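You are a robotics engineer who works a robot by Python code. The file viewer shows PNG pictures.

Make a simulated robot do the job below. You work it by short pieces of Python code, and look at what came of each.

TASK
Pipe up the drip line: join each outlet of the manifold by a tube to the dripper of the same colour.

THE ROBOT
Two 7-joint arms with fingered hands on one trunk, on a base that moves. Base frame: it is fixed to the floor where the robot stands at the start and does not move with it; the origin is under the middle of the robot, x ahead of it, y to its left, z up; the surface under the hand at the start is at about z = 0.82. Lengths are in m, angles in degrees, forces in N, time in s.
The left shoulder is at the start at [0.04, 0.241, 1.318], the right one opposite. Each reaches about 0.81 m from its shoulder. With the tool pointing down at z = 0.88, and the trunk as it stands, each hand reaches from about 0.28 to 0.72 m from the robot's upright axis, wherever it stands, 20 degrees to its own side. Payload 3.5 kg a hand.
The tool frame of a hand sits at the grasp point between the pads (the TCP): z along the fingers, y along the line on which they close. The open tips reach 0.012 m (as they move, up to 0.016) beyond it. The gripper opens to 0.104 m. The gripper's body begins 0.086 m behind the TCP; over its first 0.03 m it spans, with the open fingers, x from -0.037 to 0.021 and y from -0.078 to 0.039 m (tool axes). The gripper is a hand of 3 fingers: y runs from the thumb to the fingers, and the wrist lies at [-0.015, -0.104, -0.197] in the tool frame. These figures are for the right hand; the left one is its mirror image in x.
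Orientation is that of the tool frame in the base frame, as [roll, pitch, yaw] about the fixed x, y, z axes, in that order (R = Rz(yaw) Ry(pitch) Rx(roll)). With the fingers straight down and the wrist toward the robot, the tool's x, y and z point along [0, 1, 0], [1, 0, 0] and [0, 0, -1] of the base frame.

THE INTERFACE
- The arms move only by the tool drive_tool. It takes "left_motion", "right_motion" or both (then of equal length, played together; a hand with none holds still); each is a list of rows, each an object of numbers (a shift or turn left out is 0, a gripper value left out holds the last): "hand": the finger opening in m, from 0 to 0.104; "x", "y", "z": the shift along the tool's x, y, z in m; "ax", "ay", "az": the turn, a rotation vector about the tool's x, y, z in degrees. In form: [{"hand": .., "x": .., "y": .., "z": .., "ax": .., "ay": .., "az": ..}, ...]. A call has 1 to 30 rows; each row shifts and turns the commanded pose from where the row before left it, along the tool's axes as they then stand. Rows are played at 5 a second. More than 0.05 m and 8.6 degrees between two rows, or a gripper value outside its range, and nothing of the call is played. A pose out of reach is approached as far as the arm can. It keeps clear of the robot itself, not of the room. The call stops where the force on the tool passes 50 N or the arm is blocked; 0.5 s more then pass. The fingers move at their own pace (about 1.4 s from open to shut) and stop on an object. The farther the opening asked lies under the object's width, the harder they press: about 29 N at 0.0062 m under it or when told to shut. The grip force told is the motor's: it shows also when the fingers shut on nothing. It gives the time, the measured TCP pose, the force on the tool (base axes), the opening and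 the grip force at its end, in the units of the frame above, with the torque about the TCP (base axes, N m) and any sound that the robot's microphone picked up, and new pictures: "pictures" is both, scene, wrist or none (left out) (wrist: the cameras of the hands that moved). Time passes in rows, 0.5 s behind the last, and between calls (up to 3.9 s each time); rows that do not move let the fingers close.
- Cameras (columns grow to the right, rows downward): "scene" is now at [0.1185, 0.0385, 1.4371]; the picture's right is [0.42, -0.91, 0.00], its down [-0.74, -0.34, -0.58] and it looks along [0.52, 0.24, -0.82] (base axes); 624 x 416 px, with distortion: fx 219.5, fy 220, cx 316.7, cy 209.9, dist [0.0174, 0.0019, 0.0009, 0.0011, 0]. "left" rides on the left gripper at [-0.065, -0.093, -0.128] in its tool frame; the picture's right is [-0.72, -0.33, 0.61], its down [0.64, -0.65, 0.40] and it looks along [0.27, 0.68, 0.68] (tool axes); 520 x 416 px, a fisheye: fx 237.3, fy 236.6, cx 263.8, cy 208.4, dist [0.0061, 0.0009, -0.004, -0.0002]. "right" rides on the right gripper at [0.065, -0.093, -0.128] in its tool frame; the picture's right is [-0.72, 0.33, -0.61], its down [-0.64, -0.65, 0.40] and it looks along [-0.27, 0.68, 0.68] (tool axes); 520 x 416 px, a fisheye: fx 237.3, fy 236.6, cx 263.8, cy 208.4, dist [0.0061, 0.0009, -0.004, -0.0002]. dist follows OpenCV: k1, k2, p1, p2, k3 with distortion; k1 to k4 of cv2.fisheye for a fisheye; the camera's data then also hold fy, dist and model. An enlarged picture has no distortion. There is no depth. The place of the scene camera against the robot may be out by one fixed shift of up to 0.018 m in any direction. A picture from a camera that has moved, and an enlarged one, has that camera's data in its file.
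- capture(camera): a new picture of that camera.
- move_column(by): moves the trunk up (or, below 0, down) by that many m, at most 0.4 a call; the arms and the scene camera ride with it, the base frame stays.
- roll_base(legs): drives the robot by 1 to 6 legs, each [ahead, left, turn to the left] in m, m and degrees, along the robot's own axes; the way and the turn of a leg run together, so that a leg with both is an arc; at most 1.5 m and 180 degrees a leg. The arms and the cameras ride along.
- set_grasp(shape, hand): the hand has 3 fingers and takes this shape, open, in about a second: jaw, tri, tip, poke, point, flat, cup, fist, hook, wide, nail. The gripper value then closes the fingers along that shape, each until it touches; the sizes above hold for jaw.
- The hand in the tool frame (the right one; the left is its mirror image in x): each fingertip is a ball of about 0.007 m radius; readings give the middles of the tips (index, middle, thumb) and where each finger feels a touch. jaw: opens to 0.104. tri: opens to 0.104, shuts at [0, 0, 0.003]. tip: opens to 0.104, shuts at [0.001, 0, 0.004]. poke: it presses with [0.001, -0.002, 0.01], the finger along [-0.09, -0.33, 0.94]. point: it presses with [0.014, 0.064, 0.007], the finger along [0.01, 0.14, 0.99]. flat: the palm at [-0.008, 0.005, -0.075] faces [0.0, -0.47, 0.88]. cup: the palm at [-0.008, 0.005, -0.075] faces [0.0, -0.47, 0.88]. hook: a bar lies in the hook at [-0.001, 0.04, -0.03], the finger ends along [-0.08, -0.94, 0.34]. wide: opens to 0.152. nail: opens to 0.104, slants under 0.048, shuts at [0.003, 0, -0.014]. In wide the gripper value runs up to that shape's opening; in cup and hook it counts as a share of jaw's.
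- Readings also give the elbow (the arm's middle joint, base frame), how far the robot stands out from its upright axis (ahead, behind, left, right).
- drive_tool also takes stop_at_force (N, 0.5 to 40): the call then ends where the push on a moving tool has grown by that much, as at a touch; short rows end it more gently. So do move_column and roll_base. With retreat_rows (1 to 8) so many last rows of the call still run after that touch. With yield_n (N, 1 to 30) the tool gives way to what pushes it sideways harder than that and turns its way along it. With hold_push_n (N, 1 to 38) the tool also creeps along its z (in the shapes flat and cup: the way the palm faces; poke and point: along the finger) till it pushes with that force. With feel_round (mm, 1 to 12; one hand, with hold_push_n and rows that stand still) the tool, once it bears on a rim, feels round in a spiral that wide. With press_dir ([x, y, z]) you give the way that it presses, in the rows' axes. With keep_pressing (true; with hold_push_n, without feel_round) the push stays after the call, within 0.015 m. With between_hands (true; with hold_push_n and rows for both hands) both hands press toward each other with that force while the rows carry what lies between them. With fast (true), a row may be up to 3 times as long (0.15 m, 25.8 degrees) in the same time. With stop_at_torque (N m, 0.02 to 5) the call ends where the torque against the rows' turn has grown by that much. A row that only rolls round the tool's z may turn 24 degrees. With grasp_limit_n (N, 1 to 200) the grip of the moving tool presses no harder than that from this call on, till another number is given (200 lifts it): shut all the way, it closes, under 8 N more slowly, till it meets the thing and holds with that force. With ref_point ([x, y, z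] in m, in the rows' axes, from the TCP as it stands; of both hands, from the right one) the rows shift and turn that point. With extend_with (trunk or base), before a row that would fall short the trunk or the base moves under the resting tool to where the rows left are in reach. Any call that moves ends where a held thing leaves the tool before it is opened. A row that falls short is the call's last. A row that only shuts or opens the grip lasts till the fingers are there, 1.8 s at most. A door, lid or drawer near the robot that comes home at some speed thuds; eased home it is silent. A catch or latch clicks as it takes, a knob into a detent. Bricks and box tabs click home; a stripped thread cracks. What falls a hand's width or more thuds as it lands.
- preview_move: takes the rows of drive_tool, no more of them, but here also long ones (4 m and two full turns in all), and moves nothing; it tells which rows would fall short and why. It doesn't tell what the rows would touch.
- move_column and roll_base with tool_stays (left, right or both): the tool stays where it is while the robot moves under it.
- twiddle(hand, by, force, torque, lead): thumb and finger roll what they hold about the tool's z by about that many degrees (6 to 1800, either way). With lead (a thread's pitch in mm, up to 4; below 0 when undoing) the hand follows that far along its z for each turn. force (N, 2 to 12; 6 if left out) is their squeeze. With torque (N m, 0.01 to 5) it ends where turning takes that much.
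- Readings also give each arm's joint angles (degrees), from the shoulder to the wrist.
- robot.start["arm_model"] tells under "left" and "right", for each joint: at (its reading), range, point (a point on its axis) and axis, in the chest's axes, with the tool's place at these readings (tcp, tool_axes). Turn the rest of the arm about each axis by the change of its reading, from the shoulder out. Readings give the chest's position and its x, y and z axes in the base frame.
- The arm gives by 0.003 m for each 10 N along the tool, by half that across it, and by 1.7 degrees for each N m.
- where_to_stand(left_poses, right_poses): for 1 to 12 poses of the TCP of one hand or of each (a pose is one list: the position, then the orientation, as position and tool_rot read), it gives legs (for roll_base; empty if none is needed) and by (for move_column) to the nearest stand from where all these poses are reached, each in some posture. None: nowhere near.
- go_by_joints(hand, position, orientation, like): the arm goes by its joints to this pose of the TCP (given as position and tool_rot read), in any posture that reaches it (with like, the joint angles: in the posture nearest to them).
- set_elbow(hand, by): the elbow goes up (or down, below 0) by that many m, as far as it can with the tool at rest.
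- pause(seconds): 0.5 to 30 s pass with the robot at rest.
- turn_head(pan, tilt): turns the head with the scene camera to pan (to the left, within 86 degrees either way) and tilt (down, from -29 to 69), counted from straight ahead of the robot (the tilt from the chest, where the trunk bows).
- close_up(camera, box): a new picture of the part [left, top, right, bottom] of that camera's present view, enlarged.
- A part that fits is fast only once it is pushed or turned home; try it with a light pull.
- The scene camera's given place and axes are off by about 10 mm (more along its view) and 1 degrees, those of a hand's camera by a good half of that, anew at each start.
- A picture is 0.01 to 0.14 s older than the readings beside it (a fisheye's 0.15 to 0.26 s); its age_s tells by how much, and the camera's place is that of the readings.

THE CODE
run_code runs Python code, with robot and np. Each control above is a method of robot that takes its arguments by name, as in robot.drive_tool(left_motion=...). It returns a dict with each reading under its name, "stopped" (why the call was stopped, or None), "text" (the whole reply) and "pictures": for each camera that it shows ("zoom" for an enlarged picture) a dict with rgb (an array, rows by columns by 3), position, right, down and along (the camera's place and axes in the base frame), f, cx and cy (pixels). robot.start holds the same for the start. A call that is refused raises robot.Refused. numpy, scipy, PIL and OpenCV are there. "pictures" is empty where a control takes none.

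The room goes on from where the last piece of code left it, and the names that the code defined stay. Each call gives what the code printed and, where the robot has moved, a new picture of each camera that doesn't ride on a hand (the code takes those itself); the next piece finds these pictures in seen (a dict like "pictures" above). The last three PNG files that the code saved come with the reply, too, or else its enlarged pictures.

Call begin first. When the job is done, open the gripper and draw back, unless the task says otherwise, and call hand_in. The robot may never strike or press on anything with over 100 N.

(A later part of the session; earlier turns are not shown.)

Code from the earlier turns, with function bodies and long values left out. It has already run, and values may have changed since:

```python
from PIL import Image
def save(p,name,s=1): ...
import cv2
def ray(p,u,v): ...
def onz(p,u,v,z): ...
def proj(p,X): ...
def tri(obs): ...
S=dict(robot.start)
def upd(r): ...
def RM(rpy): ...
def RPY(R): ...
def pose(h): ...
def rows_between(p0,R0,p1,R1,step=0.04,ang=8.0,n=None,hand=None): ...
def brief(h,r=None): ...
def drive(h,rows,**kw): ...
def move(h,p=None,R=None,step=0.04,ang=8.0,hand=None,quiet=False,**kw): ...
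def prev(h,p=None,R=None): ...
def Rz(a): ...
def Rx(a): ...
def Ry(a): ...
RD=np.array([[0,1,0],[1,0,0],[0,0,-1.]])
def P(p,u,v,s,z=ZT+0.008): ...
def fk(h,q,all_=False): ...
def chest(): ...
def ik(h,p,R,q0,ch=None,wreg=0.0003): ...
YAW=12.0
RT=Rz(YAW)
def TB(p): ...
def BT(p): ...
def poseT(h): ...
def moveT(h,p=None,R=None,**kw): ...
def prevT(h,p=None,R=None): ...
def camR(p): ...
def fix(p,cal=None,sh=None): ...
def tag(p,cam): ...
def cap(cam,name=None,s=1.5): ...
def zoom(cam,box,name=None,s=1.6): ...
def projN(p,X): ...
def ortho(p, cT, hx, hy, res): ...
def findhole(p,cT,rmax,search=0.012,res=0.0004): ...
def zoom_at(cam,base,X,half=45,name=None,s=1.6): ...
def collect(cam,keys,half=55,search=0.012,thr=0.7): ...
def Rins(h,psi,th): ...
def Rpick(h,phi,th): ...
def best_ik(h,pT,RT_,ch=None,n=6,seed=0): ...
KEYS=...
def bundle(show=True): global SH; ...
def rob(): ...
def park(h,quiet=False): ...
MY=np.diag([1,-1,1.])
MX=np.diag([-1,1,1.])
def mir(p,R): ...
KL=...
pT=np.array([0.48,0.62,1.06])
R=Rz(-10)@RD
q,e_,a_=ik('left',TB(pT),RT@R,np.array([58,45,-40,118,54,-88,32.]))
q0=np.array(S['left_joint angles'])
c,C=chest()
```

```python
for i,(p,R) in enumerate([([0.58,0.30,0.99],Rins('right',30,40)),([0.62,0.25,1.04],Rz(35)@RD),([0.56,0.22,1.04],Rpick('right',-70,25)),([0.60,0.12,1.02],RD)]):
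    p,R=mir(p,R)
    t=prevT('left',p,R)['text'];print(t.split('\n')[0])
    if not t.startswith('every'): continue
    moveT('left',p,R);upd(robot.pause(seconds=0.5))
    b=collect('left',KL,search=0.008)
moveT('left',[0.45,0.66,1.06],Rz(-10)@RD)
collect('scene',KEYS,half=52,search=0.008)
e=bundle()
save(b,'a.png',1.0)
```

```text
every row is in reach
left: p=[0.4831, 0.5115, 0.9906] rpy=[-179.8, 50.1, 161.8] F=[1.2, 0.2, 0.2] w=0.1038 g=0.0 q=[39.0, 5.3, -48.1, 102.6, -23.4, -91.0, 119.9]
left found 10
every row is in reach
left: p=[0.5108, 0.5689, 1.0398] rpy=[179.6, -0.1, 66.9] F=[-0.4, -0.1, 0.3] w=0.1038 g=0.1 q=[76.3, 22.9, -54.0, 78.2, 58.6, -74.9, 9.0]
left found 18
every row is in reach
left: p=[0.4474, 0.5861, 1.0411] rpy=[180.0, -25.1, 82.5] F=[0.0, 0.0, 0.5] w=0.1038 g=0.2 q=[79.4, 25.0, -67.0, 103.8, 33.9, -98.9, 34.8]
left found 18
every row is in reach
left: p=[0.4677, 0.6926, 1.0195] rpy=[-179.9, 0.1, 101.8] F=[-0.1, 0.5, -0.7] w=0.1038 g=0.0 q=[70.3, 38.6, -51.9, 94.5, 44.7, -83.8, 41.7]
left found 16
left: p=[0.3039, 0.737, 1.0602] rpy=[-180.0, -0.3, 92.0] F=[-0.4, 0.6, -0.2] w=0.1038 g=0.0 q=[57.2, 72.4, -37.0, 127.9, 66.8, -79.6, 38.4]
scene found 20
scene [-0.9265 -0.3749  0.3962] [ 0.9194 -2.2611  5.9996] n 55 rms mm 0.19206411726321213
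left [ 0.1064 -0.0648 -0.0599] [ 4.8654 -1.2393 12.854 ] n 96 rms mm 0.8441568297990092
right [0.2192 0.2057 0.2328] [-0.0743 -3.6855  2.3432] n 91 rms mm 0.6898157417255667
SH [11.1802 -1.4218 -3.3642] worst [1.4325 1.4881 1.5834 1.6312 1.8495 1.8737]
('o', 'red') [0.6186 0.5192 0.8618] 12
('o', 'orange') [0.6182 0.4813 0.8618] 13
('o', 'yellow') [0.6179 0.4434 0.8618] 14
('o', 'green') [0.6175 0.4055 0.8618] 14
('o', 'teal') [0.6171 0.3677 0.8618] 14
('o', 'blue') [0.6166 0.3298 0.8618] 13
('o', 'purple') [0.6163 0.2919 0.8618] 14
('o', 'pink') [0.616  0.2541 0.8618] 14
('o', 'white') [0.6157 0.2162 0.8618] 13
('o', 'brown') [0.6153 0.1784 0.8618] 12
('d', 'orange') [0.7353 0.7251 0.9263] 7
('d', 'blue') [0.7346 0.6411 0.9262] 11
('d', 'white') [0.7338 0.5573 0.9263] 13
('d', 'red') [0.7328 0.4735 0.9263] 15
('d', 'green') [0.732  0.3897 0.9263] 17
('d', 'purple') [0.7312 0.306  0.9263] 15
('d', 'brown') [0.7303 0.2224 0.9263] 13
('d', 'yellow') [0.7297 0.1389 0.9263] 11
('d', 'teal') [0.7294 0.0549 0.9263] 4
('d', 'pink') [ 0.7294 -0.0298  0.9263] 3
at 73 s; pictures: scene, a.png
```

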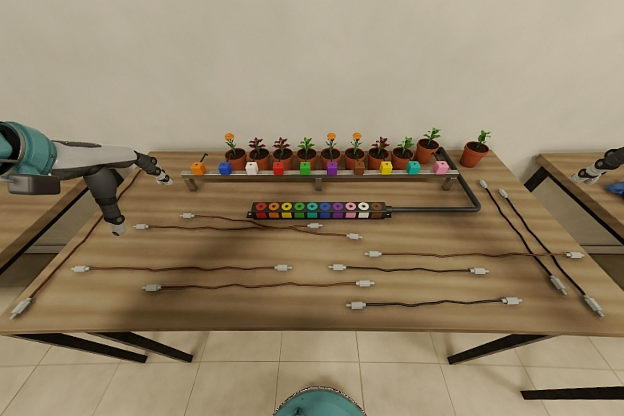

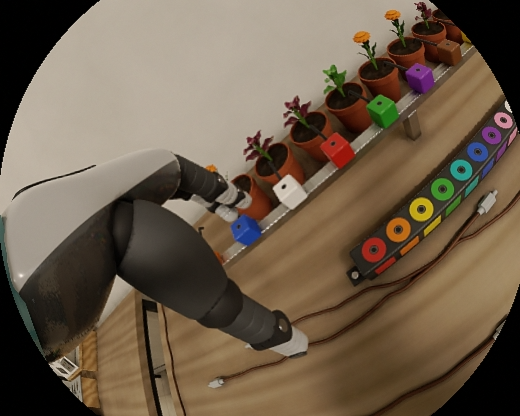

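```python
def grip(h,w,n=1,**kw):
    r=upd(robot.drive_tool(**{h+'_motion':[dict(hand=float(w))]+[{}]*(n-1) if False else [dict(hand=float(w))]*n},**kw));return r
moveT('right',[0.42,0.22,1.02],Rz(10)@RD)
moveT('right',[0.42,0.30,1.02],Rins('right',90,45))
base=cap('scene');ims=[]
for sh in('jaw','tri','tip'):
    upd(robot.set_grasp(shape=sh,hand='right'))
    for w in(0.04,0.028,0.016):
        r=grip('right',w,2);print(sh,w,S['right_gripper_width'],S['right_fingertips'])
    z=zoom_at('scene',base,pose('right')[0]-0.04*pose('right')[1][:,2],60);ims.append(z['rgb'])
    ims.append(cv2.resize(cap('right')['rgb'],(518,414)))
for i in range(3): Image.fromarray(np.hstack([ims[2*i][:414],ims[2*i+1]])).save('abc'[i]+'.png')
```

```text
right: p=[0.3651, 0.3015, 1.0195] rpy=[-179.8, 0.3, 111.7] F=[-0.5, 0.6, 0.3] w=0.1037 g=0.2 q=[84.2, 46.4, -77.5, 136.5, 50.5, -90.5, 75.9]
right: p=[0.3478, 0.381, 1.0206] rpy=[-180.0, -45.2, 102.2] F=[0.1, 0.9, 0.5] w=0.1037 g=0.0 q=[61.1, 53.6, -67.9, 137.2, 35.8, -54.6, 102.1]
jaw 0.04 0.0399 [[0.006, 0.0275, 0.0041], [-0.011, 0.0271, 0.0039], [-0.0008, -0.0285, 0.0029]]
jaw 0.028 0.0276 [[0.0054, 0.0192, 0.0041], [-0.0107, 0.0212, 0.0041], [0.0001, -0.021, 0.0025]]
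jaw 0.016 0.016 [[0.0057, 0.0141, 0.0044], [-0.0104, 0.0143, 0.0041], [0.0001, -0.0151, 0.003]]
tri 0.04 0.0402 [[0.0075, 0.0272, 0.0033], [-0.0088, 0.0266, 0.0035], [0.0002, -0.0268, 0.0042]]
tri 0.028 0.0269 [[0.0079, 0.0212, 0.0033], [-0.0092, 0.0205, 0.0035], [0.0006, -0.0216, 0.003]]
tri 0.016 0.0152 [[0.0074, 0.014, 0.0041], [-0.0091, 0.0148, 0.0026], [0.0002, -0.013, 0.0025]]
tip 0.04 0.041 [[-0.0004, 0.0265, 0.0034], [-0.0088, -0.0037, -0.0468], [-0.0002, -0.0271, 0.0027]]
tip 0.028 0.0228 [[-0.0007, 0.0217, 0.004], [-0.0088, -0.0037, -0.0468], [0.001, -0.0209, 0.0031]]
tip 0.016 0.0147 [[-0.0006, 0.0146, 0.0037], [-0.0088, -0.0037, -0.0468], [0.0, -0.015, 0.0026]]
at 92 s; pictures: scene, a.png, b.png, c.png
```

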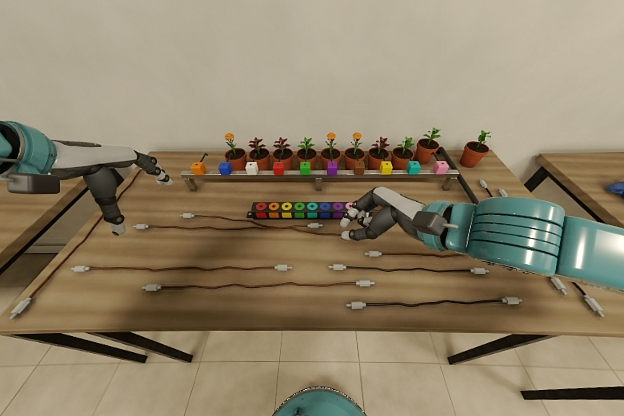

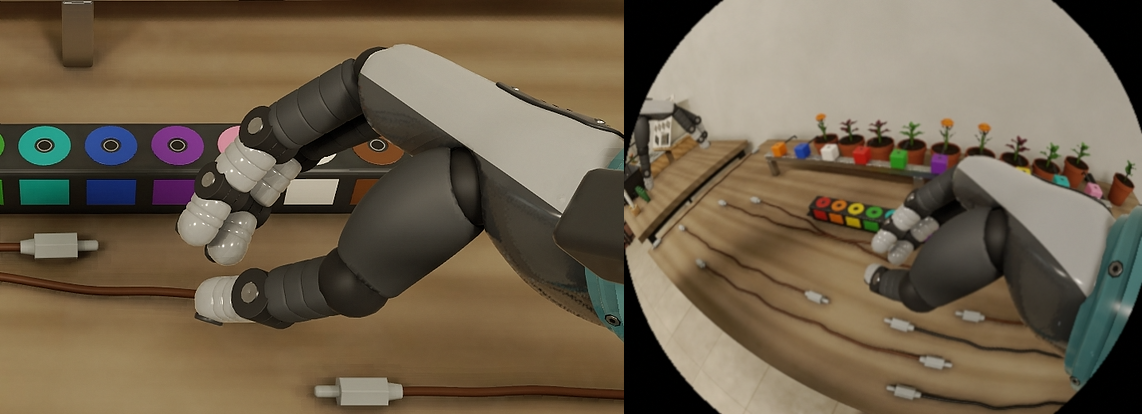

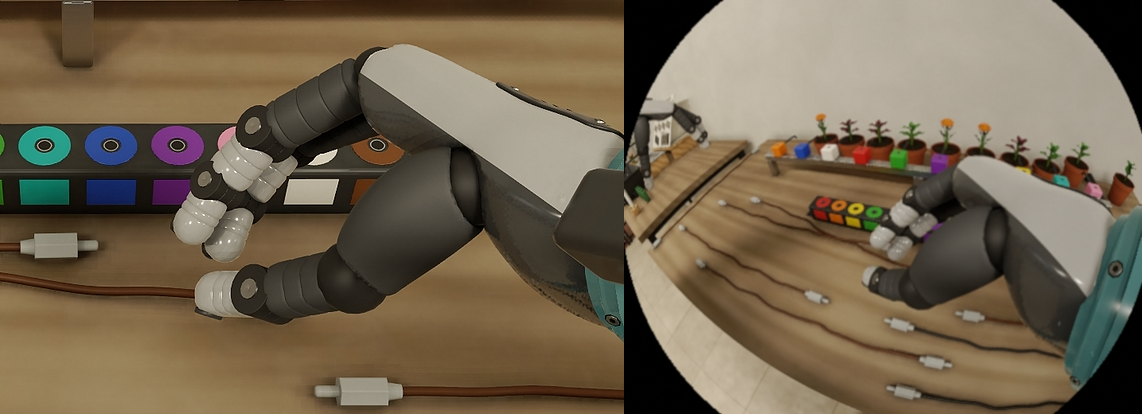

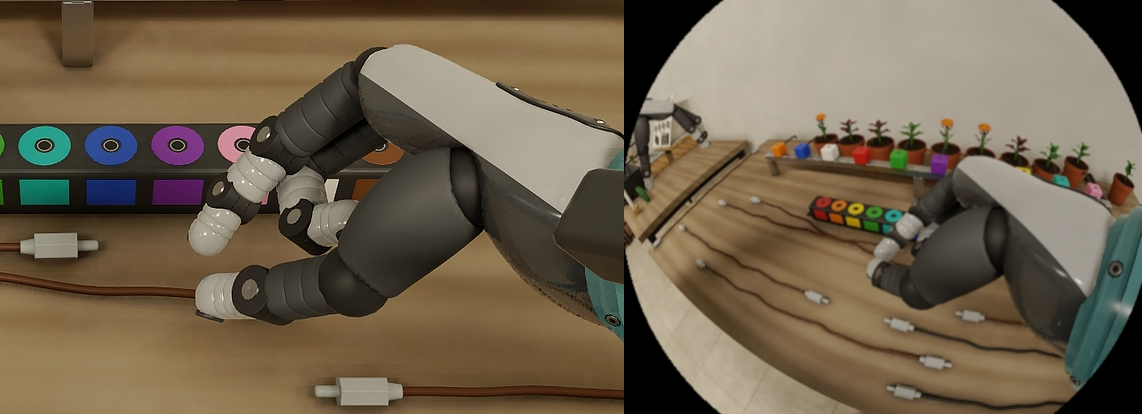

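```python
def planeview(p,O,ex,ey,rx,ry,res,grid=0.01,lab=True):
    # image columns along ex, rows along ey (base frame), ranges rx, ry in m
    gx=np.arange(rx[0],rx[1],res);gy=np.arange(ry[0],ry[1],res)
    G=O+gx[None,:,None]*ex+gy[:,None,None]*ey
    uv=projN(fix(p),G).astype(np.float32);im=cv2.remap(p['rgb'],uv[...,0],uv[...,1],cv2.INTER_CUBIC).copy()
    if grid:
        ov=im.copy()
        for v in np.arange(np.ceil(rx[0]/grid),rx[1]/grid)*grid:
            c=int(round((v-rx[0])/res));cv2.line(ov,(c,0),(c,len(gy)),(0,255,255),1)
            if lab: cv2.putText(im,f'{v*1000:.0f}',(c+2,12),0,0.4,(255,255,0),1);cv2.putText(ov,f'{v*1000:.0f}',(c+2,12),0,0.4,(255,255,0),1)
        for v in np.arange(np.ceil(ry[0]/grid),ry[1]/grid)*grid:
            c=int(round((v-ry[0])/res));cv2.line(ov,(0,c),(len(gx),c),(0,255,255),1)
            if lab: cv2.putText(im,f'{v*1000:.0f}',(2,c-2),0,0.4,(255,255,0),1);cv2.putText(ov,f'{v*1000:.0f}',(2,c-2),0,0.4,(255,255,0),1)
        im=cv2.addWeighted(im,0.7,ov,0.3,0)
    return im
def sv(im,name): Image.fromarray(im).save(name)
cp=BT(fix(cap('scene'))['position']);print(cp)
pT=np.array([0.40,0.33,1.02]);x=cp-pT;x/=np.linalg.norm(x);z=np.array([0,1,0.]);z-=x*(x@z);z/=np.linalg.norm(z);R=np.array([x,np.cross(z,x),z]).T
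print(prevT('right',pT,R)['text'][:200])
```

```text
[0.1815 0.3506 1.3438]
every row is in reach
right fingertips at the last pose, as now bent (base frame): [[0.332, 0.413, 1.028], [0.332, 0.36, 1.013], [0.309, 0.407, 1.012]]
at 92 s; pictures: scene
```

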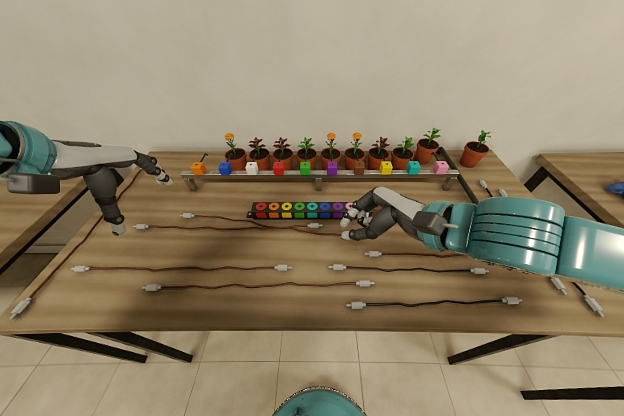

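```python
pT=np.array([0.42,0.33,1.06]);x=cp-pT;x/=np.linalg.norm(x);z=np.array([0,1,0.]);z-=x*(x@z);z/=np.linalg.norm(z);R=np.array([x,np.cross(z,x),z]).T
moveT('right',pT,R);print(BT(S['right_elbow']))
base=cap('scene');ims=[]
for sh in('tip','tri'):
    upd(robot.set_grasp(shape=sh,hand='right'))
    row=[]
    for w in(0.028,0.016):
        r=grip('right',w,2);print(sh,w,S['right_gripper_width'],S['right_fingertips'])
        p,Rt=pose('right')
        zz=zoom_at('scene',base,p-0.04*Rt[:,2],70)
        row.append(planeview(zz,p,-Rt[:,2],-Rt[:,1],(-0.025,0.10),(-0.07,0.06),0.00022))
    ims.append(np.hstack(row))
sv(ims[0],'a.png');sv(ims[1],'b.png')
```

```text
right: p=[0.3407, 0.4099, 1.0603] rpy=[93.7, -49.7, -173.0] F=[-0.4, 0.7, -0.2] w=0.0158 g=0.1 q=[18.0, 36.6, -38.7, 114.3, -7.1, 18.4, 100.8]
[ 0.1328 -0.0529  0.9751]
tip 0.028 0.0275 [[-0.0003, 0.0209, 0.0047], [-0.0088, -0.0037, -0.0468], [0.0004, -0.0218, 0.0033]]
tip 0.016 0.0168 [[-0.0004, 0.0146, 0.0042], [-0.0088, -0.0037, -0.0468], [0.0005, -0.0151, 0.0031]]
tri 0.028 0.0268 [[0.0088, 0.0208, 0.0042], [-0.0094, 0.0213, 0.0036], [-0.0003, -0.0221, 0.0031]]
tri 0.016 0.0172 [[0.0092, 0.0144, 0.0043], [-0.0092, 0.0155, 0.0041], [0.0007, -0.0169, 0.0027]]
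at 102 s; pictures: scene, a.png, b.png
```

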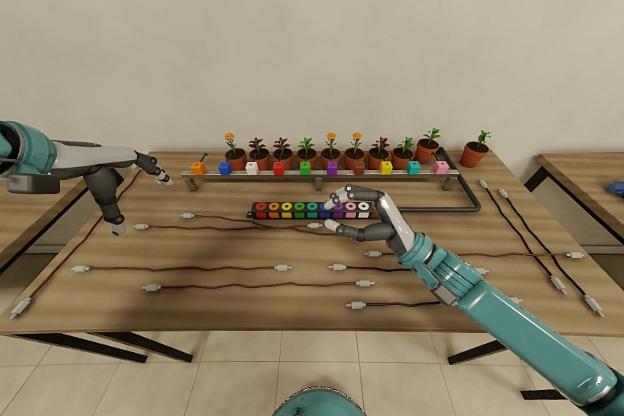

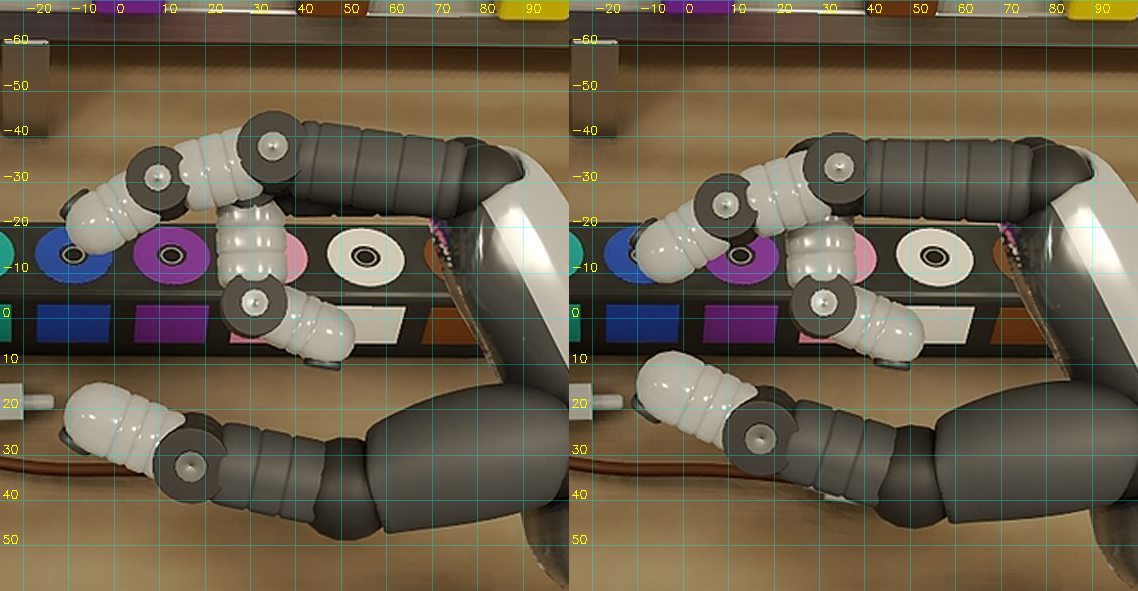

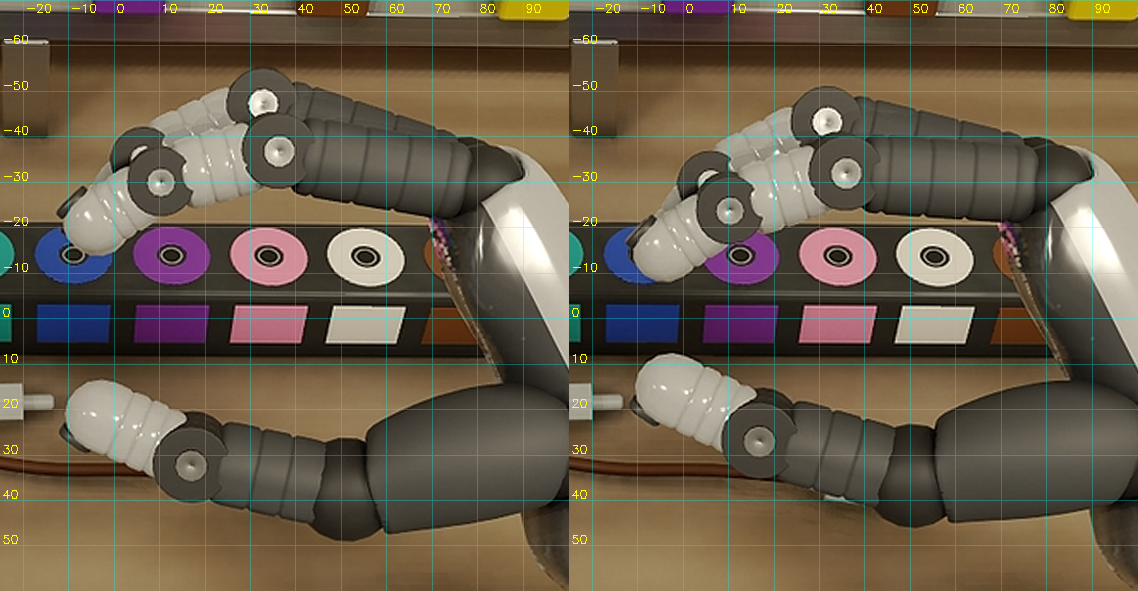

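```python
upd(robot.set_grasp(shape='tip',hand='right'))
moveT('right',[0.44,0.20,1.05],Rins('right',90,60))
moveT('right',[0.43,-0.06,0.95],RD,hand=0.04)
upd(robot.pause(seconds=0.5))
b=cap('right','a.png')
X0=np.array([0.425,-0.058,0.828])
zr=zoom_at('right',b,TB(X0),45)
zs=zoom_at('scene',cap('scene'),TB(X0),52)
EX=TB([0,-1,0]);EY=TB([-1,0,0])
sv(np.vstack([planeview(z_,TB(X0),EX,EY,(-0.045,0.045),(-0.022,0.022),0.0001) for z_ in(zr,zs)]),'b.png')
```

```text
right: p=[0.3894, 0.2881, 1.0504] rpy=[-179.8, -29.8, 102.1] F=[-0.3, -0.2, 0.1] w=0.0971 g=0.1 q=[87.3, 67.4, -81.2, 134.7, 58.9, -55.4, 85.5]
right: p=[0.4314, 0.0305, 0.9504] rpy=[-180.0, -0.3, 102.1] F=[-0.4, -0.1, 0.2] w=0.0397 g=0.1 q=[76.3, 92.0, -85.7, 121.9, 56.9, -46.0, 43.8]
at 109 s; pictures: scene, a.png, b.png
```

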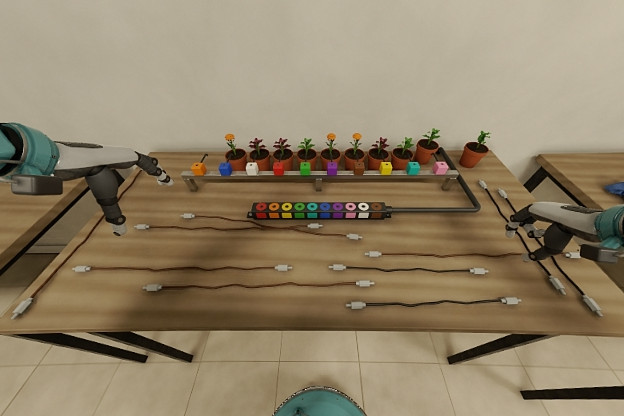

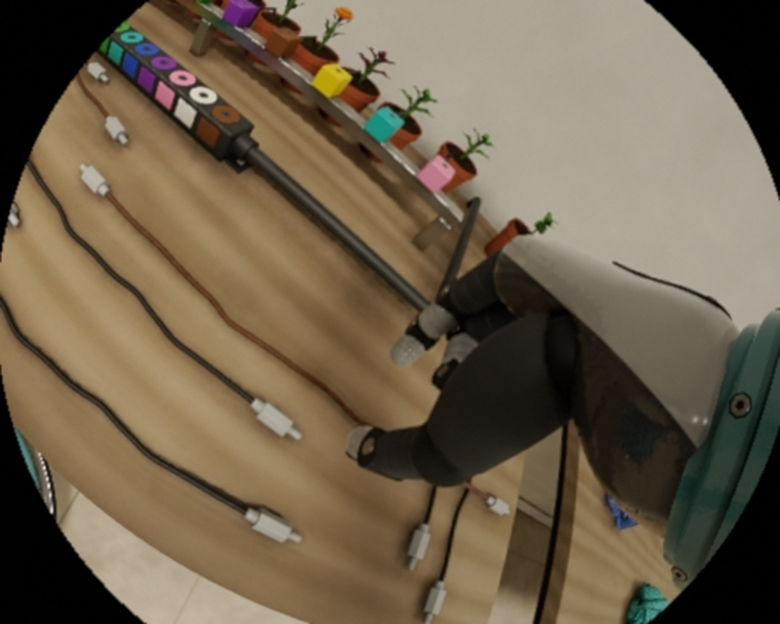

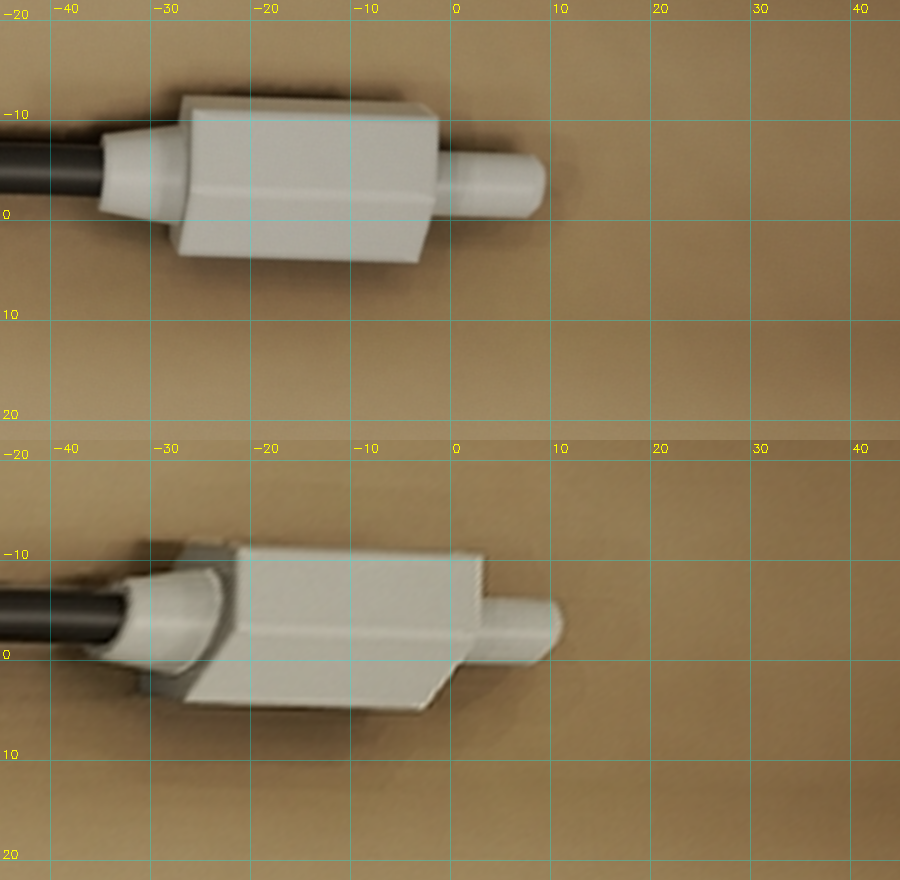

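```python
from scipy.optimize import minimize
ZT=0.821;ZP=ZT+0.007
def ring(s,r,n,ph=0): 
    a=np.arange(n)*2*np.pi/n+ph;return np.c_[np.full(n,s),r*np.cos(a),r*np.sin(a)]
def parts(roll=0):
    return [np.r_[ring(-0.012,0.0081,6,roll),ring(0.012,0.0081,6,roll)],
            np.r_[ring(0.012,0.0031,14),ring(0.0225,0.0031,14),ring(0.024,0.0018,14)],
            np.r_[ring(-0.012,0.005,14),ring(-0.020,0.0037,14)]]
def frame(a,ref=np.array([0,0,1.])):
    a=a/np.linalg.norm(a)
    if abs(a@ref)>0.9: ref=TB([1,0,0])
    b=np.cross(ref,a);b/=np.linalg.norm(b);return np.array([a,b,np.cross(a,b)]).T
def hulls(pf,c,a,roll=0):
    F=frame(a);return [cv2.convexHull(projN(pf,c+P_@F.T).astype(np.float32))[:,0] for P_ in parts(roll)]
def render(pf,c,a,roll,shape,off,ss=2):
    m=np.zeros((shape[0]*ss,shape[1]*ss),np.uint8)
    for h_ in hulls(pf,c,a,roll): cv2.fillConvexPoly(m,np.round(((h_-off+0.5)*ss-0.5)*16).astype(np.int32),255,cv2.LINE_AA,4)
    return cv2.resize(m,(shape[1],shape[0]),interpolation=cv2.INTER_AREA)/255.
def greymask(rgb):
    I=rgb.astype(np.float32);mx=I.max(-1);mn=I.min(-1);sat=(mx-mn)/(mx+1)
    return np.clip((0.30-sat)/0.12,0,1)*np.clip((mx-55)/20,0,1)
def overlay(p,c,a,roll=0,half=0.04,size=500):
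    pf=fix(p);u=projN(pf,c);dist=np.linalg.norm(c-pf['position']);r=p['f']*half/((c-pf['position'])@pf['along'] if p.get('model')!='fisheye' else dist);s=size/(2*r)
    M=np.array([[s,0,size/2-s*u[0]],[0,s,size/2-s*u[1]]]);im=cv2.warpAffine(p['rgb'],M,(size,size),flags=cv2.INTER_CUBIC)
    for h_ in hulls(pf,c,a,roll): cv2.polylines(im,[np.round((h_*s+M[:,2])*16).astype(np.int32)],True,(255,0,255),1,cv2.LINE_AA,4)
    return im
def dirT(yaw,pitch=0):
    y,p_=np.radians([yaw,pitch]);return TB([np.cos(y)*np.cos(p_),np.sin(y)*np.cos(p_),np.sin(p_)])
def fit_table(pics,cT,yaw,free=False,search=0.02):
    c0=np.array([cT[0],cT[1],cT[2] if len(cT)>2 else ZP]);D=[]
    # coarse: template search in the view from above
    im,G,uv=ortho(pics[0],c0,search+0.035,search+0.035,0.0005);m=greymask(im).astype(np.float32);best=(-1e9,)
    yy,xx=np.mgrid[-56:57,-56:57]*0.0005
    for y in yaw+np.arange(-30,31,6):
        s=-yy*np.cos(np.radians(y))-xx*np.sin(np.radians(y));t=yy*np.sin(np.radians(y))-xx*np.cos(np.radians(y))
        T=((abs(s)<0.012)&(abs(t)<0.008))|((s>0)&(s<0.024)&(abs(t)<0.003))|((s<0)&(s>-0.02)&(abs(t)<0.0045))
        K=np.where(T,1.,np.where(cv2.dilate(T.astype(np.uint8),np.ones((11,11),np.uint8))>0,-1.,0)).astype(np.float32)
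        sc=cv2.filter2D(m,-1,K);n=70;sc[:n]=-1e9;sc[-n:]=-1e9;sc[:,:n]=-1e9;sc[:,-n:]=-1e9
        i,j=np.unravel_index(sc.argmax(),sc.shape)
        if sc[i,j]>best[0]: best=(sc[i,j],G[i,j],y)
    c0,yaw=best[1].copy(),best[2]
    for p in pics:
        pf=fix(p);H=np.vstack(hulls(pf,TB(c0),dirT(yaw)));pad=0.4*np.ptp(H,axis=0).max()
        lo=np.maximum(np.floor(H.min(0)-pad),0).astype(int);hi=np.minimum(np.ceil(H.max(0)+pad),p['rgb'].shape[1::-1]).astype(int)
        D.append((pf,cv2.GaussianBlur(greymask(p['rgb'][lo[1]:hi[1],lo[0]:hi[0]]),(0,0),1),lo))
    def un(x): return c0+np.r_[x[:2],x[3] if free else 0]*0.001,yaw+x[2]*3,(x[4]*3 if free else 0),(x[5]*0.15 if free else 0)
    def cost(x):
        c,y,pt,ro=un(x);e=0
        for pf,m,lo in D:
            r=render(pf,TB(c),dirT(y,pt),ro,m.shape,lo);e+=((r*(1-2*m)).sum())/max(m.sum(),1)
        return e/len(D)
    n=6 if free else 3
    s=minimize(cost,np.zeros(n),method='Nelder-Mead',options=dict(initial_simplex=np.r_[np.zeros((1,n)),np.eye(n)],xatol=0.03,fatol=1e-4))
    if free: s=minimize(cost,s.x,method='Nelder-Mead',options=dict(initial_simplex=s.x+np.r_[np.zeros((1,n)),np.eye(n)],xatol=0.03,fatol=1e-4))
    c,y,pt,ro=un(s.x)
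    return dict(c=c,yaw=y,pitch=pt,roll=ro,score=-s.fun,img=np.hstack([overlay(p,TB(c),dirT(y,pt),ro,size=420) for p in pics]))
for pics,free in(([zr],False),([zs],False),([zr,zs],True)):
    f=fit_table(pics,[0.425,-0.05],-90,free);print({k:v for k,v in f.items() if k!='img'})
sv(f['img'],'a.png')
```

```text
{'c': array([ 0.429 , -0.0432,  0.828 ]), 'yaw': np.float64(-91.76139417718291), 'pitch': 0, 'roll': 0, 'score': np.float64(0.8525715386791571)}
{'c': array([ 0.4283, -0.044 ,  0.828 ]), 'yaw': np.float64(-91.5802837080884), 'pitch': 0, 'roll': 0, 'score': np.float64(0.7894793539750417)}
{'c': array([ 0.4284, -0.0437,  0.8285]), 'yaw': np.float64(-88.69607922168646), 'pitch': np.float64(-6.944130068461756), 'roll': np.float64(-0.15174077038544656), 'score': np.float64(0.8302095875788792)}
at 109 s; pictures: a.png
```

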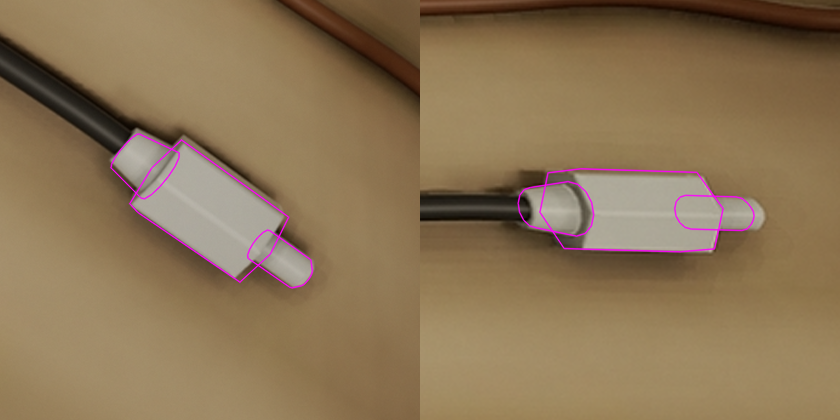

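```python
GZ=0.0035
def goG(h,G,R,**kw):   # place the middle between the fingertips at G (table frame)
    return moveT(h,np.array(G)-GZ*R[:,2],R,**kw)
def getG(h):
    p,R=poseT(h);return p+GZ*R[:,2]
c=np.array([0.4288,-0.0435,ZP]);R=Rpick('right',-91.7,40)
print(prevT('right',c+[0,0,0.05],R)['text'][:200])
goG('right',c+[0,0,0.05],R,hand=0.032)
goG('right',c+[0,0,0.012],R,step=0.02)
print(getG('right'))
r=goG('right',c+[0,0,-0.004],R,step=0.002,stop_at_force=2.5);print(getG('right'));print(r['text'])
b=cap('right');z=zoom_at('right',b,TB(c),60,'a.png',1.3)
z=zoom_at('scene',cap('scene'),TB(c),52,'b.png',1.3)
```

```text
every row is in reach
right fingertips at the last pose, as now bent (base frame): [[0.457, 0.049, 0.874], [0.422, 0.069, 0.919], [0.403, 0.04, 0.875]]
right: p=[0.4307, 0.0492, 0.8806] rpy=[179.5, 40.2, 99.8] F=[0.3, -0.4, 0.2] w=0.0352 g=0.1 q=[73.0, 63.9, -101.6, 123.9, 12.6, -91.6, 63.0]
right: p=[0.4275, 0.0502, 0.8423] rpy=[-179.9, 40.2, 100.1] F=[-0.2, -0.4, -0.7] w=0.0352 g=0.1 q=[68.4, 61.3, -102.9, 119.1, 9.0, -89.1, 66.1]
[ 0.4285 -0.042   0.8396]
right: p=[0.4277, 0.0479, 0.8311] rpy=[-179.8, 40.2, 100.6] F=[-0.4, -0.6, 1.4] w=0.0266 g=13.9 q=[67.1, 60.8, -103.1, 117.5, 7.7, -87.6, 66.7] STOPPED: stopped in row 8 (right hand): the force on the tool changed by as much as was asked; the commanded pose now lies on the row's line, as far along as the tool got
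[ 0.4282 -0.0443  0.8284]
t: 113.2
left_position: [0.3027, 0.7378, 1.0609]
left_tool_rot: [-179.9, -0.3, 91.9]
left_wrist_force: [0.0, 0.2, 0.1]
left_wrist_torque: [-0.01, 0.01, 0.01]
left_gripper_width: 0.1038
left_grasp_force: 0.0
left_shape: jaw
left_fingertips: [[-0.0055, 0.0583, 0.0029], [0.0113, 0.0585, 0.0046], [-0.0001, -0.0584, 0.0017]]
left_joint angles: [57.5, 72.3, -36.9, 127.8, 67.1, -80.0, 38.4]
left_elbow: [-0.0235, 0.8895, 1.1658]
right_position: [0.4277, 0.0479, 0.8311]
right_tool_rot: [-179.8, 40.2, 100.6]
right_wrist_force: [-0.4, -0.6, 1.4]
right_wrist_torque: [-0.02, 0.01, 0.02]
right_gripper_width: 0.0266
right_grasp_force: 13.9
right_shape: tip
right_fingertips: [[0.0017, 0.0136, 0.0007], [-0.0085, -0.0033, -0.0501], [0.0015, -0.0131, 0.0018]]
right_touch: [[0.0036, 0.0079, 0.0033], -, [0.0025, -0.007, 0.003]]
right_joint angles: [67.1, 60.8, -103.1, 117.5, 7.7, -87.6, 66.7]
right_elbow: [0.2335, -0.0939, 1.1287]
right joints allow a turn about the tool's z of: [40.0, -240.0]
trunk travel left (down, up): [-0.315, 0.44]
robot x, y, heading: [-0.0717, 0.3461, 12.4]
stands out: [0.528, 0.24, 0.596, 0.558]
chest position: [-0.0334, 0.3548, 1.221]
chest axes: [[0.9717, 0.206, -0.1159], [-0.2074, 0.9783, -0.0001], [0.1134, 0.0241, 0.9933]]
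head pan, tilt: [-0.1, 48.0]
stopped in row 8 (right hand): the force on the tool changed by as much as was asked; the commanded pose now lies on the row's line, as far along as the tool got
at 113 s; pictures: scene, a.png, b.png
```

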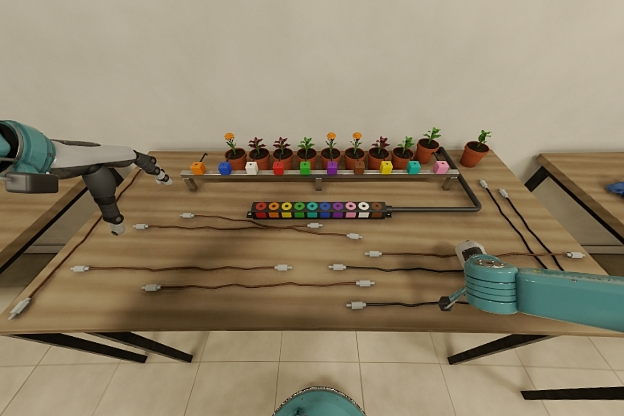

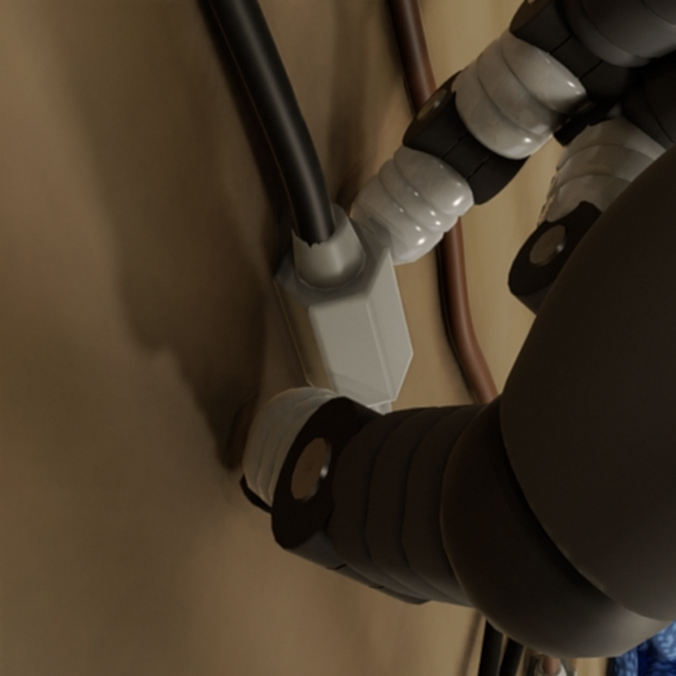

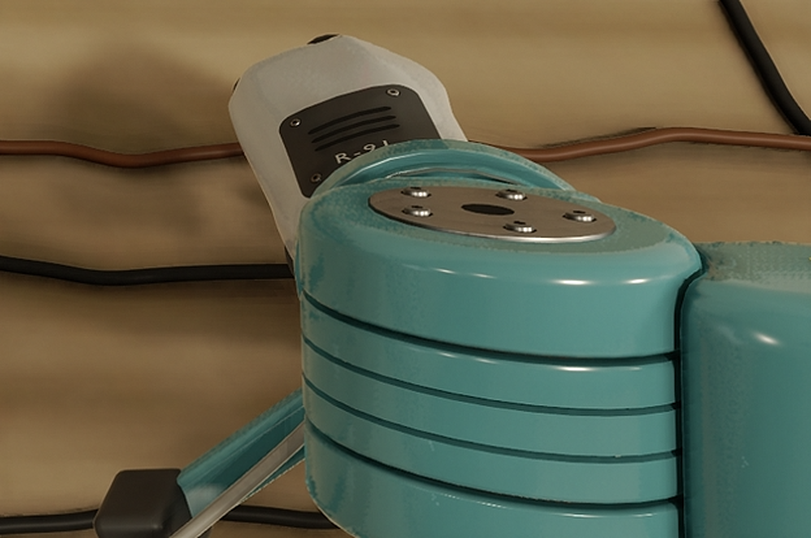

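```python
def fing(h): print(h,'w',S[h+'_gripper_width'],'g',S[h+'_grasp_force'],'tips',S[h+'_fingertips'],'touch',S.get(h+'_touch'))
def upd(r):
    if 'left_position' in r:
        S.pop('left_touch',None);S.pop('right_touch',None)
    for k,v in r.items():
        if k not in('pictures','text'): S[k]=v
    return r
r=grip('right',0.004,3);fing('right');brief('right',r)
p,R=poseT('right');moveT('right',p+[0,0,0.06],R,step=0.008);fing('right')
b=cap('right');z=zoom_at('right',b,TB(getG('right')),60,'a.png',1.3)
moveT('right',[0.45,0.12,0.97],Rins('right',90,40),step=0.03,ang=6);fing('right');upd(robot.pause(seconds=1))
b=cap('right');z1=zoom_at('right',b,TB(getG('right')),60,'b.png',1.3)
z2=zoom_at('scene',cap('scene'),TB(getG('right')),52,'c.png',1.3)
```

```text
right w 0.0168 g 27.2 tips [[0.0024, 0.0111, 0.002], [-0.0088, -0.0013, -0.059], [0.0, -0.009, 0.0006]] touch [[0.0041, 0.0085, 0.0033], None, [0.0021, -0.0065, 0.0033]]
right: p=[0.427, 0.0488, 0.8338] rpy=[-179.9, 40.3, 100.5] F=[0.9, -0.2, 4.7] w=0.0168 g=27.2 q=[67.2, 61.1, -103.1, 117.8, 7.6, -87.8, 66.6]
right: p=[0.4265, 0.0479, 0.8554] rpy=[-179.7, 40.2, 100.7] F=[0.8, 0.8, -0.5] w=0.0063 g=20.4 q=[68.7, 63.1, -101.3, 121.3, 9.6, -89.4, 64.1] STOPPED: stopped in row 5 (right hand): the held thing left the tool; the commanded pose is now the measured one
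right w 0.0063 g 20.4 tips [[0.0026, 0.0066, 0.0026], [-0.0088, -0.0041, -0.0485], [0.0003, -0.0043, 0.0013]] touch None
right: p=[0.416, 0.2097, 0.9686] rpy=[-179.9, -50.0, 102.1] F=[0.5, -0.8, -0.4] w=0.0055 g=0.1 q=[67.1, 81.9, -85.2, 117.7, 102.9, -13.1, 31.5]
right w 0.0055 g 0.1 tips [[0.0007, 0.0089, 0.0033], [-0.0076, -0.0038, -0.0471], [0.0003, -0.0101, 0.0039]] touch None
at 120 s; pictures: scene, a.png, b.png, c.png
```

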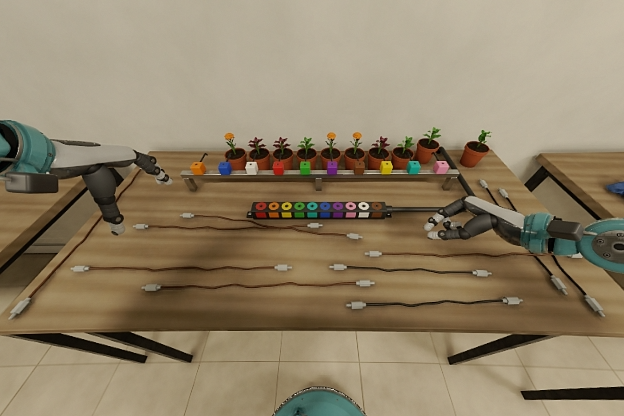

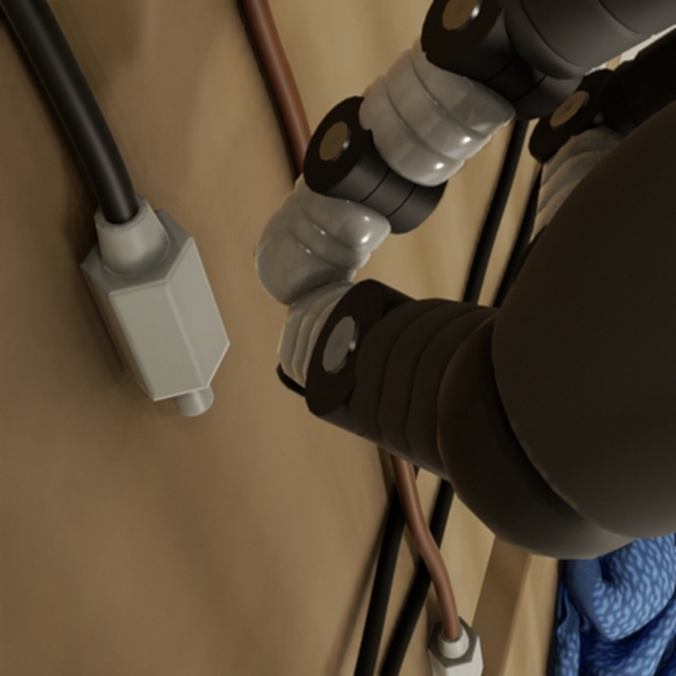

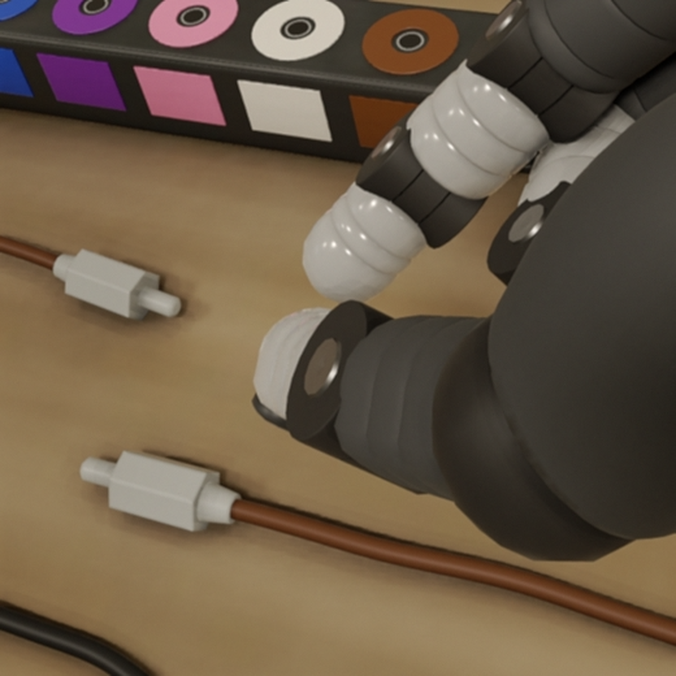

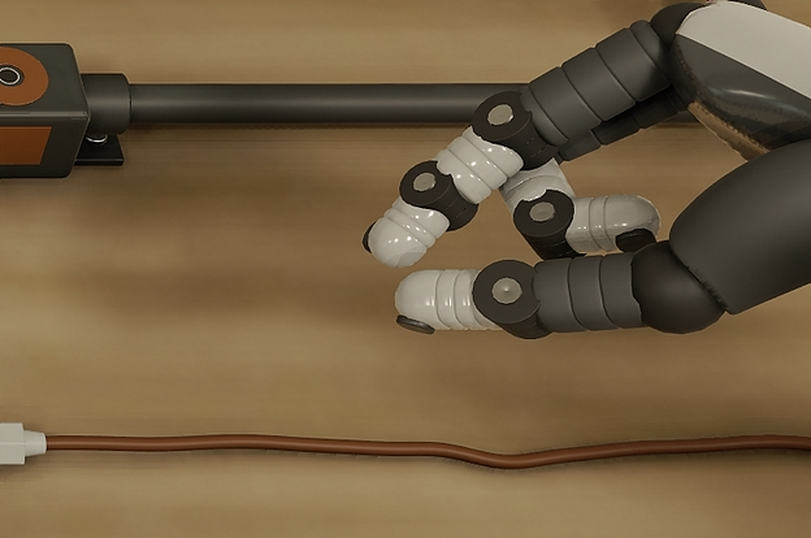

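```python
def locate(cT,yaw,cams=('scene',),search=0.02,name=None,half=45,free=False):
    c=np.array([cT[0],cT[1],cT[2] if len(cT)>2 else ZP]);pics=[zoom_at(cam,cap(cam),TB(c),52 if cam=='scene' else half) for cam in cams]
    f=fit_table(pics,c,yaw,free,search);f['pics']=pics
    print('plug',f['c'],'yaw %.1f score %.2f'%(f['yaw'],f['score']))
    if name: sv(f['img'],name)
    return f
f=locate([0.425,-0.046],-92,name='a.png')
c=f['c'];R=Rpick('right',f['yaw'],40)
goG('right',c+[0,0,0.09],Rpick('right',f['yaw'],0),hand=0.02)
f=locate(c,f['yaw'],cams=('right',),search=0.006,name='a.png');c=f['c'];R=Rpick('right',f['yaw'],40)
goG('right',c+[0,0,0.04],R,hand=0.030);fing('right')
goG('right',c+[0,0,0.008],R,step=0.02)
r=goG('right',c+[0,0,-0.004],R,step=0.002,stop_at_force=2.5);print(getG('right'));fing('right')
b=cap('right');z=zoom_at('right',b,TB(c),50,'b.png',1.3)
```

```text
plug [ 0.4227 -0.0455  0.828 ] yaw -93.2 score 0.78
right: p=[0.4218, 0.0449, 0.9212] rpy=[180.0, 0.0, 98.5] F=[-0.2, -0.2, 0.5] w=0.0203 g=0.2 q=[68.9, 90.0, -83.4, 124.9, 45.6, -47.5, 56.8]
plug [ 0.424  -0.0454  0.828 ] yaw -93.4 score 0.86
right: p=[0.4246, 0.0436, 0.8721] rpy=[179.7, 39.8, 98.8] F=[0.1, 0.7, 0.2] w=0.0303 g=0.0 q=[62.2, 64.7, -90.7, 123.7, 9.9, -92.3, 60.2]
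right w 0.0303 g 0.0 tips [[-0.0003, 0.0222, 0.0041], [-0.0076, -0.0038, -0.0471], [0.0, -0.022, 0.0031]] touch None
right: p=[0.4243, 0.0458, 0.8393] rpy=[179.8, 40.1, 98.4] F=[-0.4, 0.2, -1.1] w=0.0303 g=0.1 q=[60.7, 61.5, -94.2, 118.8, 7.1, -90.7, 63.8]
right: p=[0.4231, 0.0477, 0.8307] rpy=[179.8, 40.1, 98.5] F=[0.8, 0.2, 0.6] w=0.0294 g=0.1 q=[59.9, 60.8, -94.3, 117.7, 6.4, -90.1, 64.3] STOPPED: stopped in row 6 (right hand): the force on the tool changed by as much as was asked; the commanded pose now lies on the row's line, as far along as the tool got
[ 0.4236 -0.0436  0.828 ]
right w 0.0294 g 0.1 tips [[-0.0003, 0.0222, 0.0041], [-0.0076, -0.0038, -0.0471], [0.0009, -0.0231, 0.0025]] touch [None, None, [0.0026, -0.0266, 0.0109]]
at 127 s; pictures: scene, a.png, b.png
```

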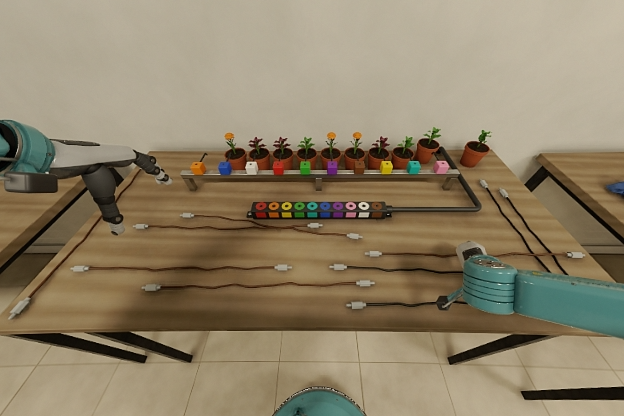

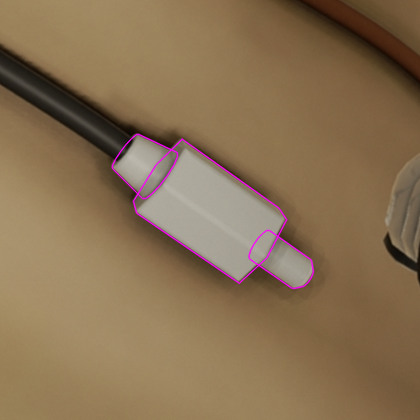

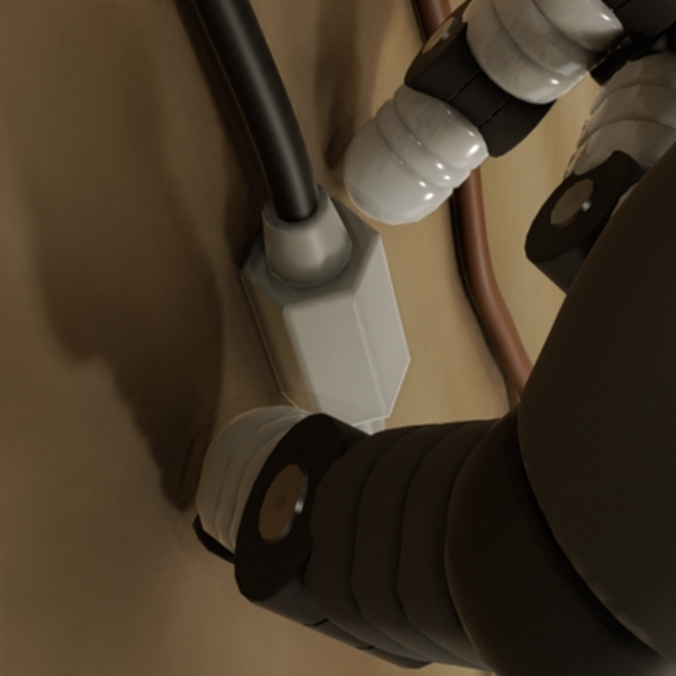

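```python
def downT(h): 
    return [float(x) for x in pose(h)[1].T@np.array([0,0,-1.])]
r=grip('right',0.0,4,grasp_limit_n=5,hold_push_n=2,press_dir=downT('right'));brief('right',r);fing('right');print(getG('right'))
z=zoom_at('right',b,TB(c),50,'a.png',1.3)
p,R=poseT('right');r=moveT('right',p+[0,0,0.03],R,step=0.006);fing('right')
b=cap('right');z=zoom_at('right',b,TB(getG('right')),50,'b.png',1.3)
```

```text
right: p=[0.4232, 0.0479, 0.8309] rpy=[179.7, 40.1, 98.4] F=[-0.2, -0.6, 2.7] w=0.0082 g=4.5 q=[59.9, 60.8, -94.3, 117.7, 6.4, -90.2, 64.4]
right w 0.0082 g 4.5 tips [[-0.0003, 0.0125, 0.0039], [-0.0084, -0.0027, -0.056], [-0.0013, -0.013, 0.0017]] touch [[0.0012, 0.0091, 0.0065], None, [0.0005, -0.008, 0.0055]]
[ 0.4238 -0.0434  0.8282]
right: p=[0.424, 0.0471, 0.8481] rpy=[179.8, 40.1, 98.4] F=[-0.1, -0.6, 0.0] w=0.0 g=0.4 q=[60.8, 62.3, -92.8, 120.5, 7.9, -91.7, 62.6] STOPPED: stopped in row 5 (right hand): the held thing left the tool; the commanded pose is now the measured one
right w 0.0 g 0.4 tips [[0.0011, 0.0082, 0.0043], [-0.009, -0.0027, -0.0467], [-0.0002, -0.0056, 0.0032]] touch None
at 130 s; pictures: scene, a.png, b.png
```

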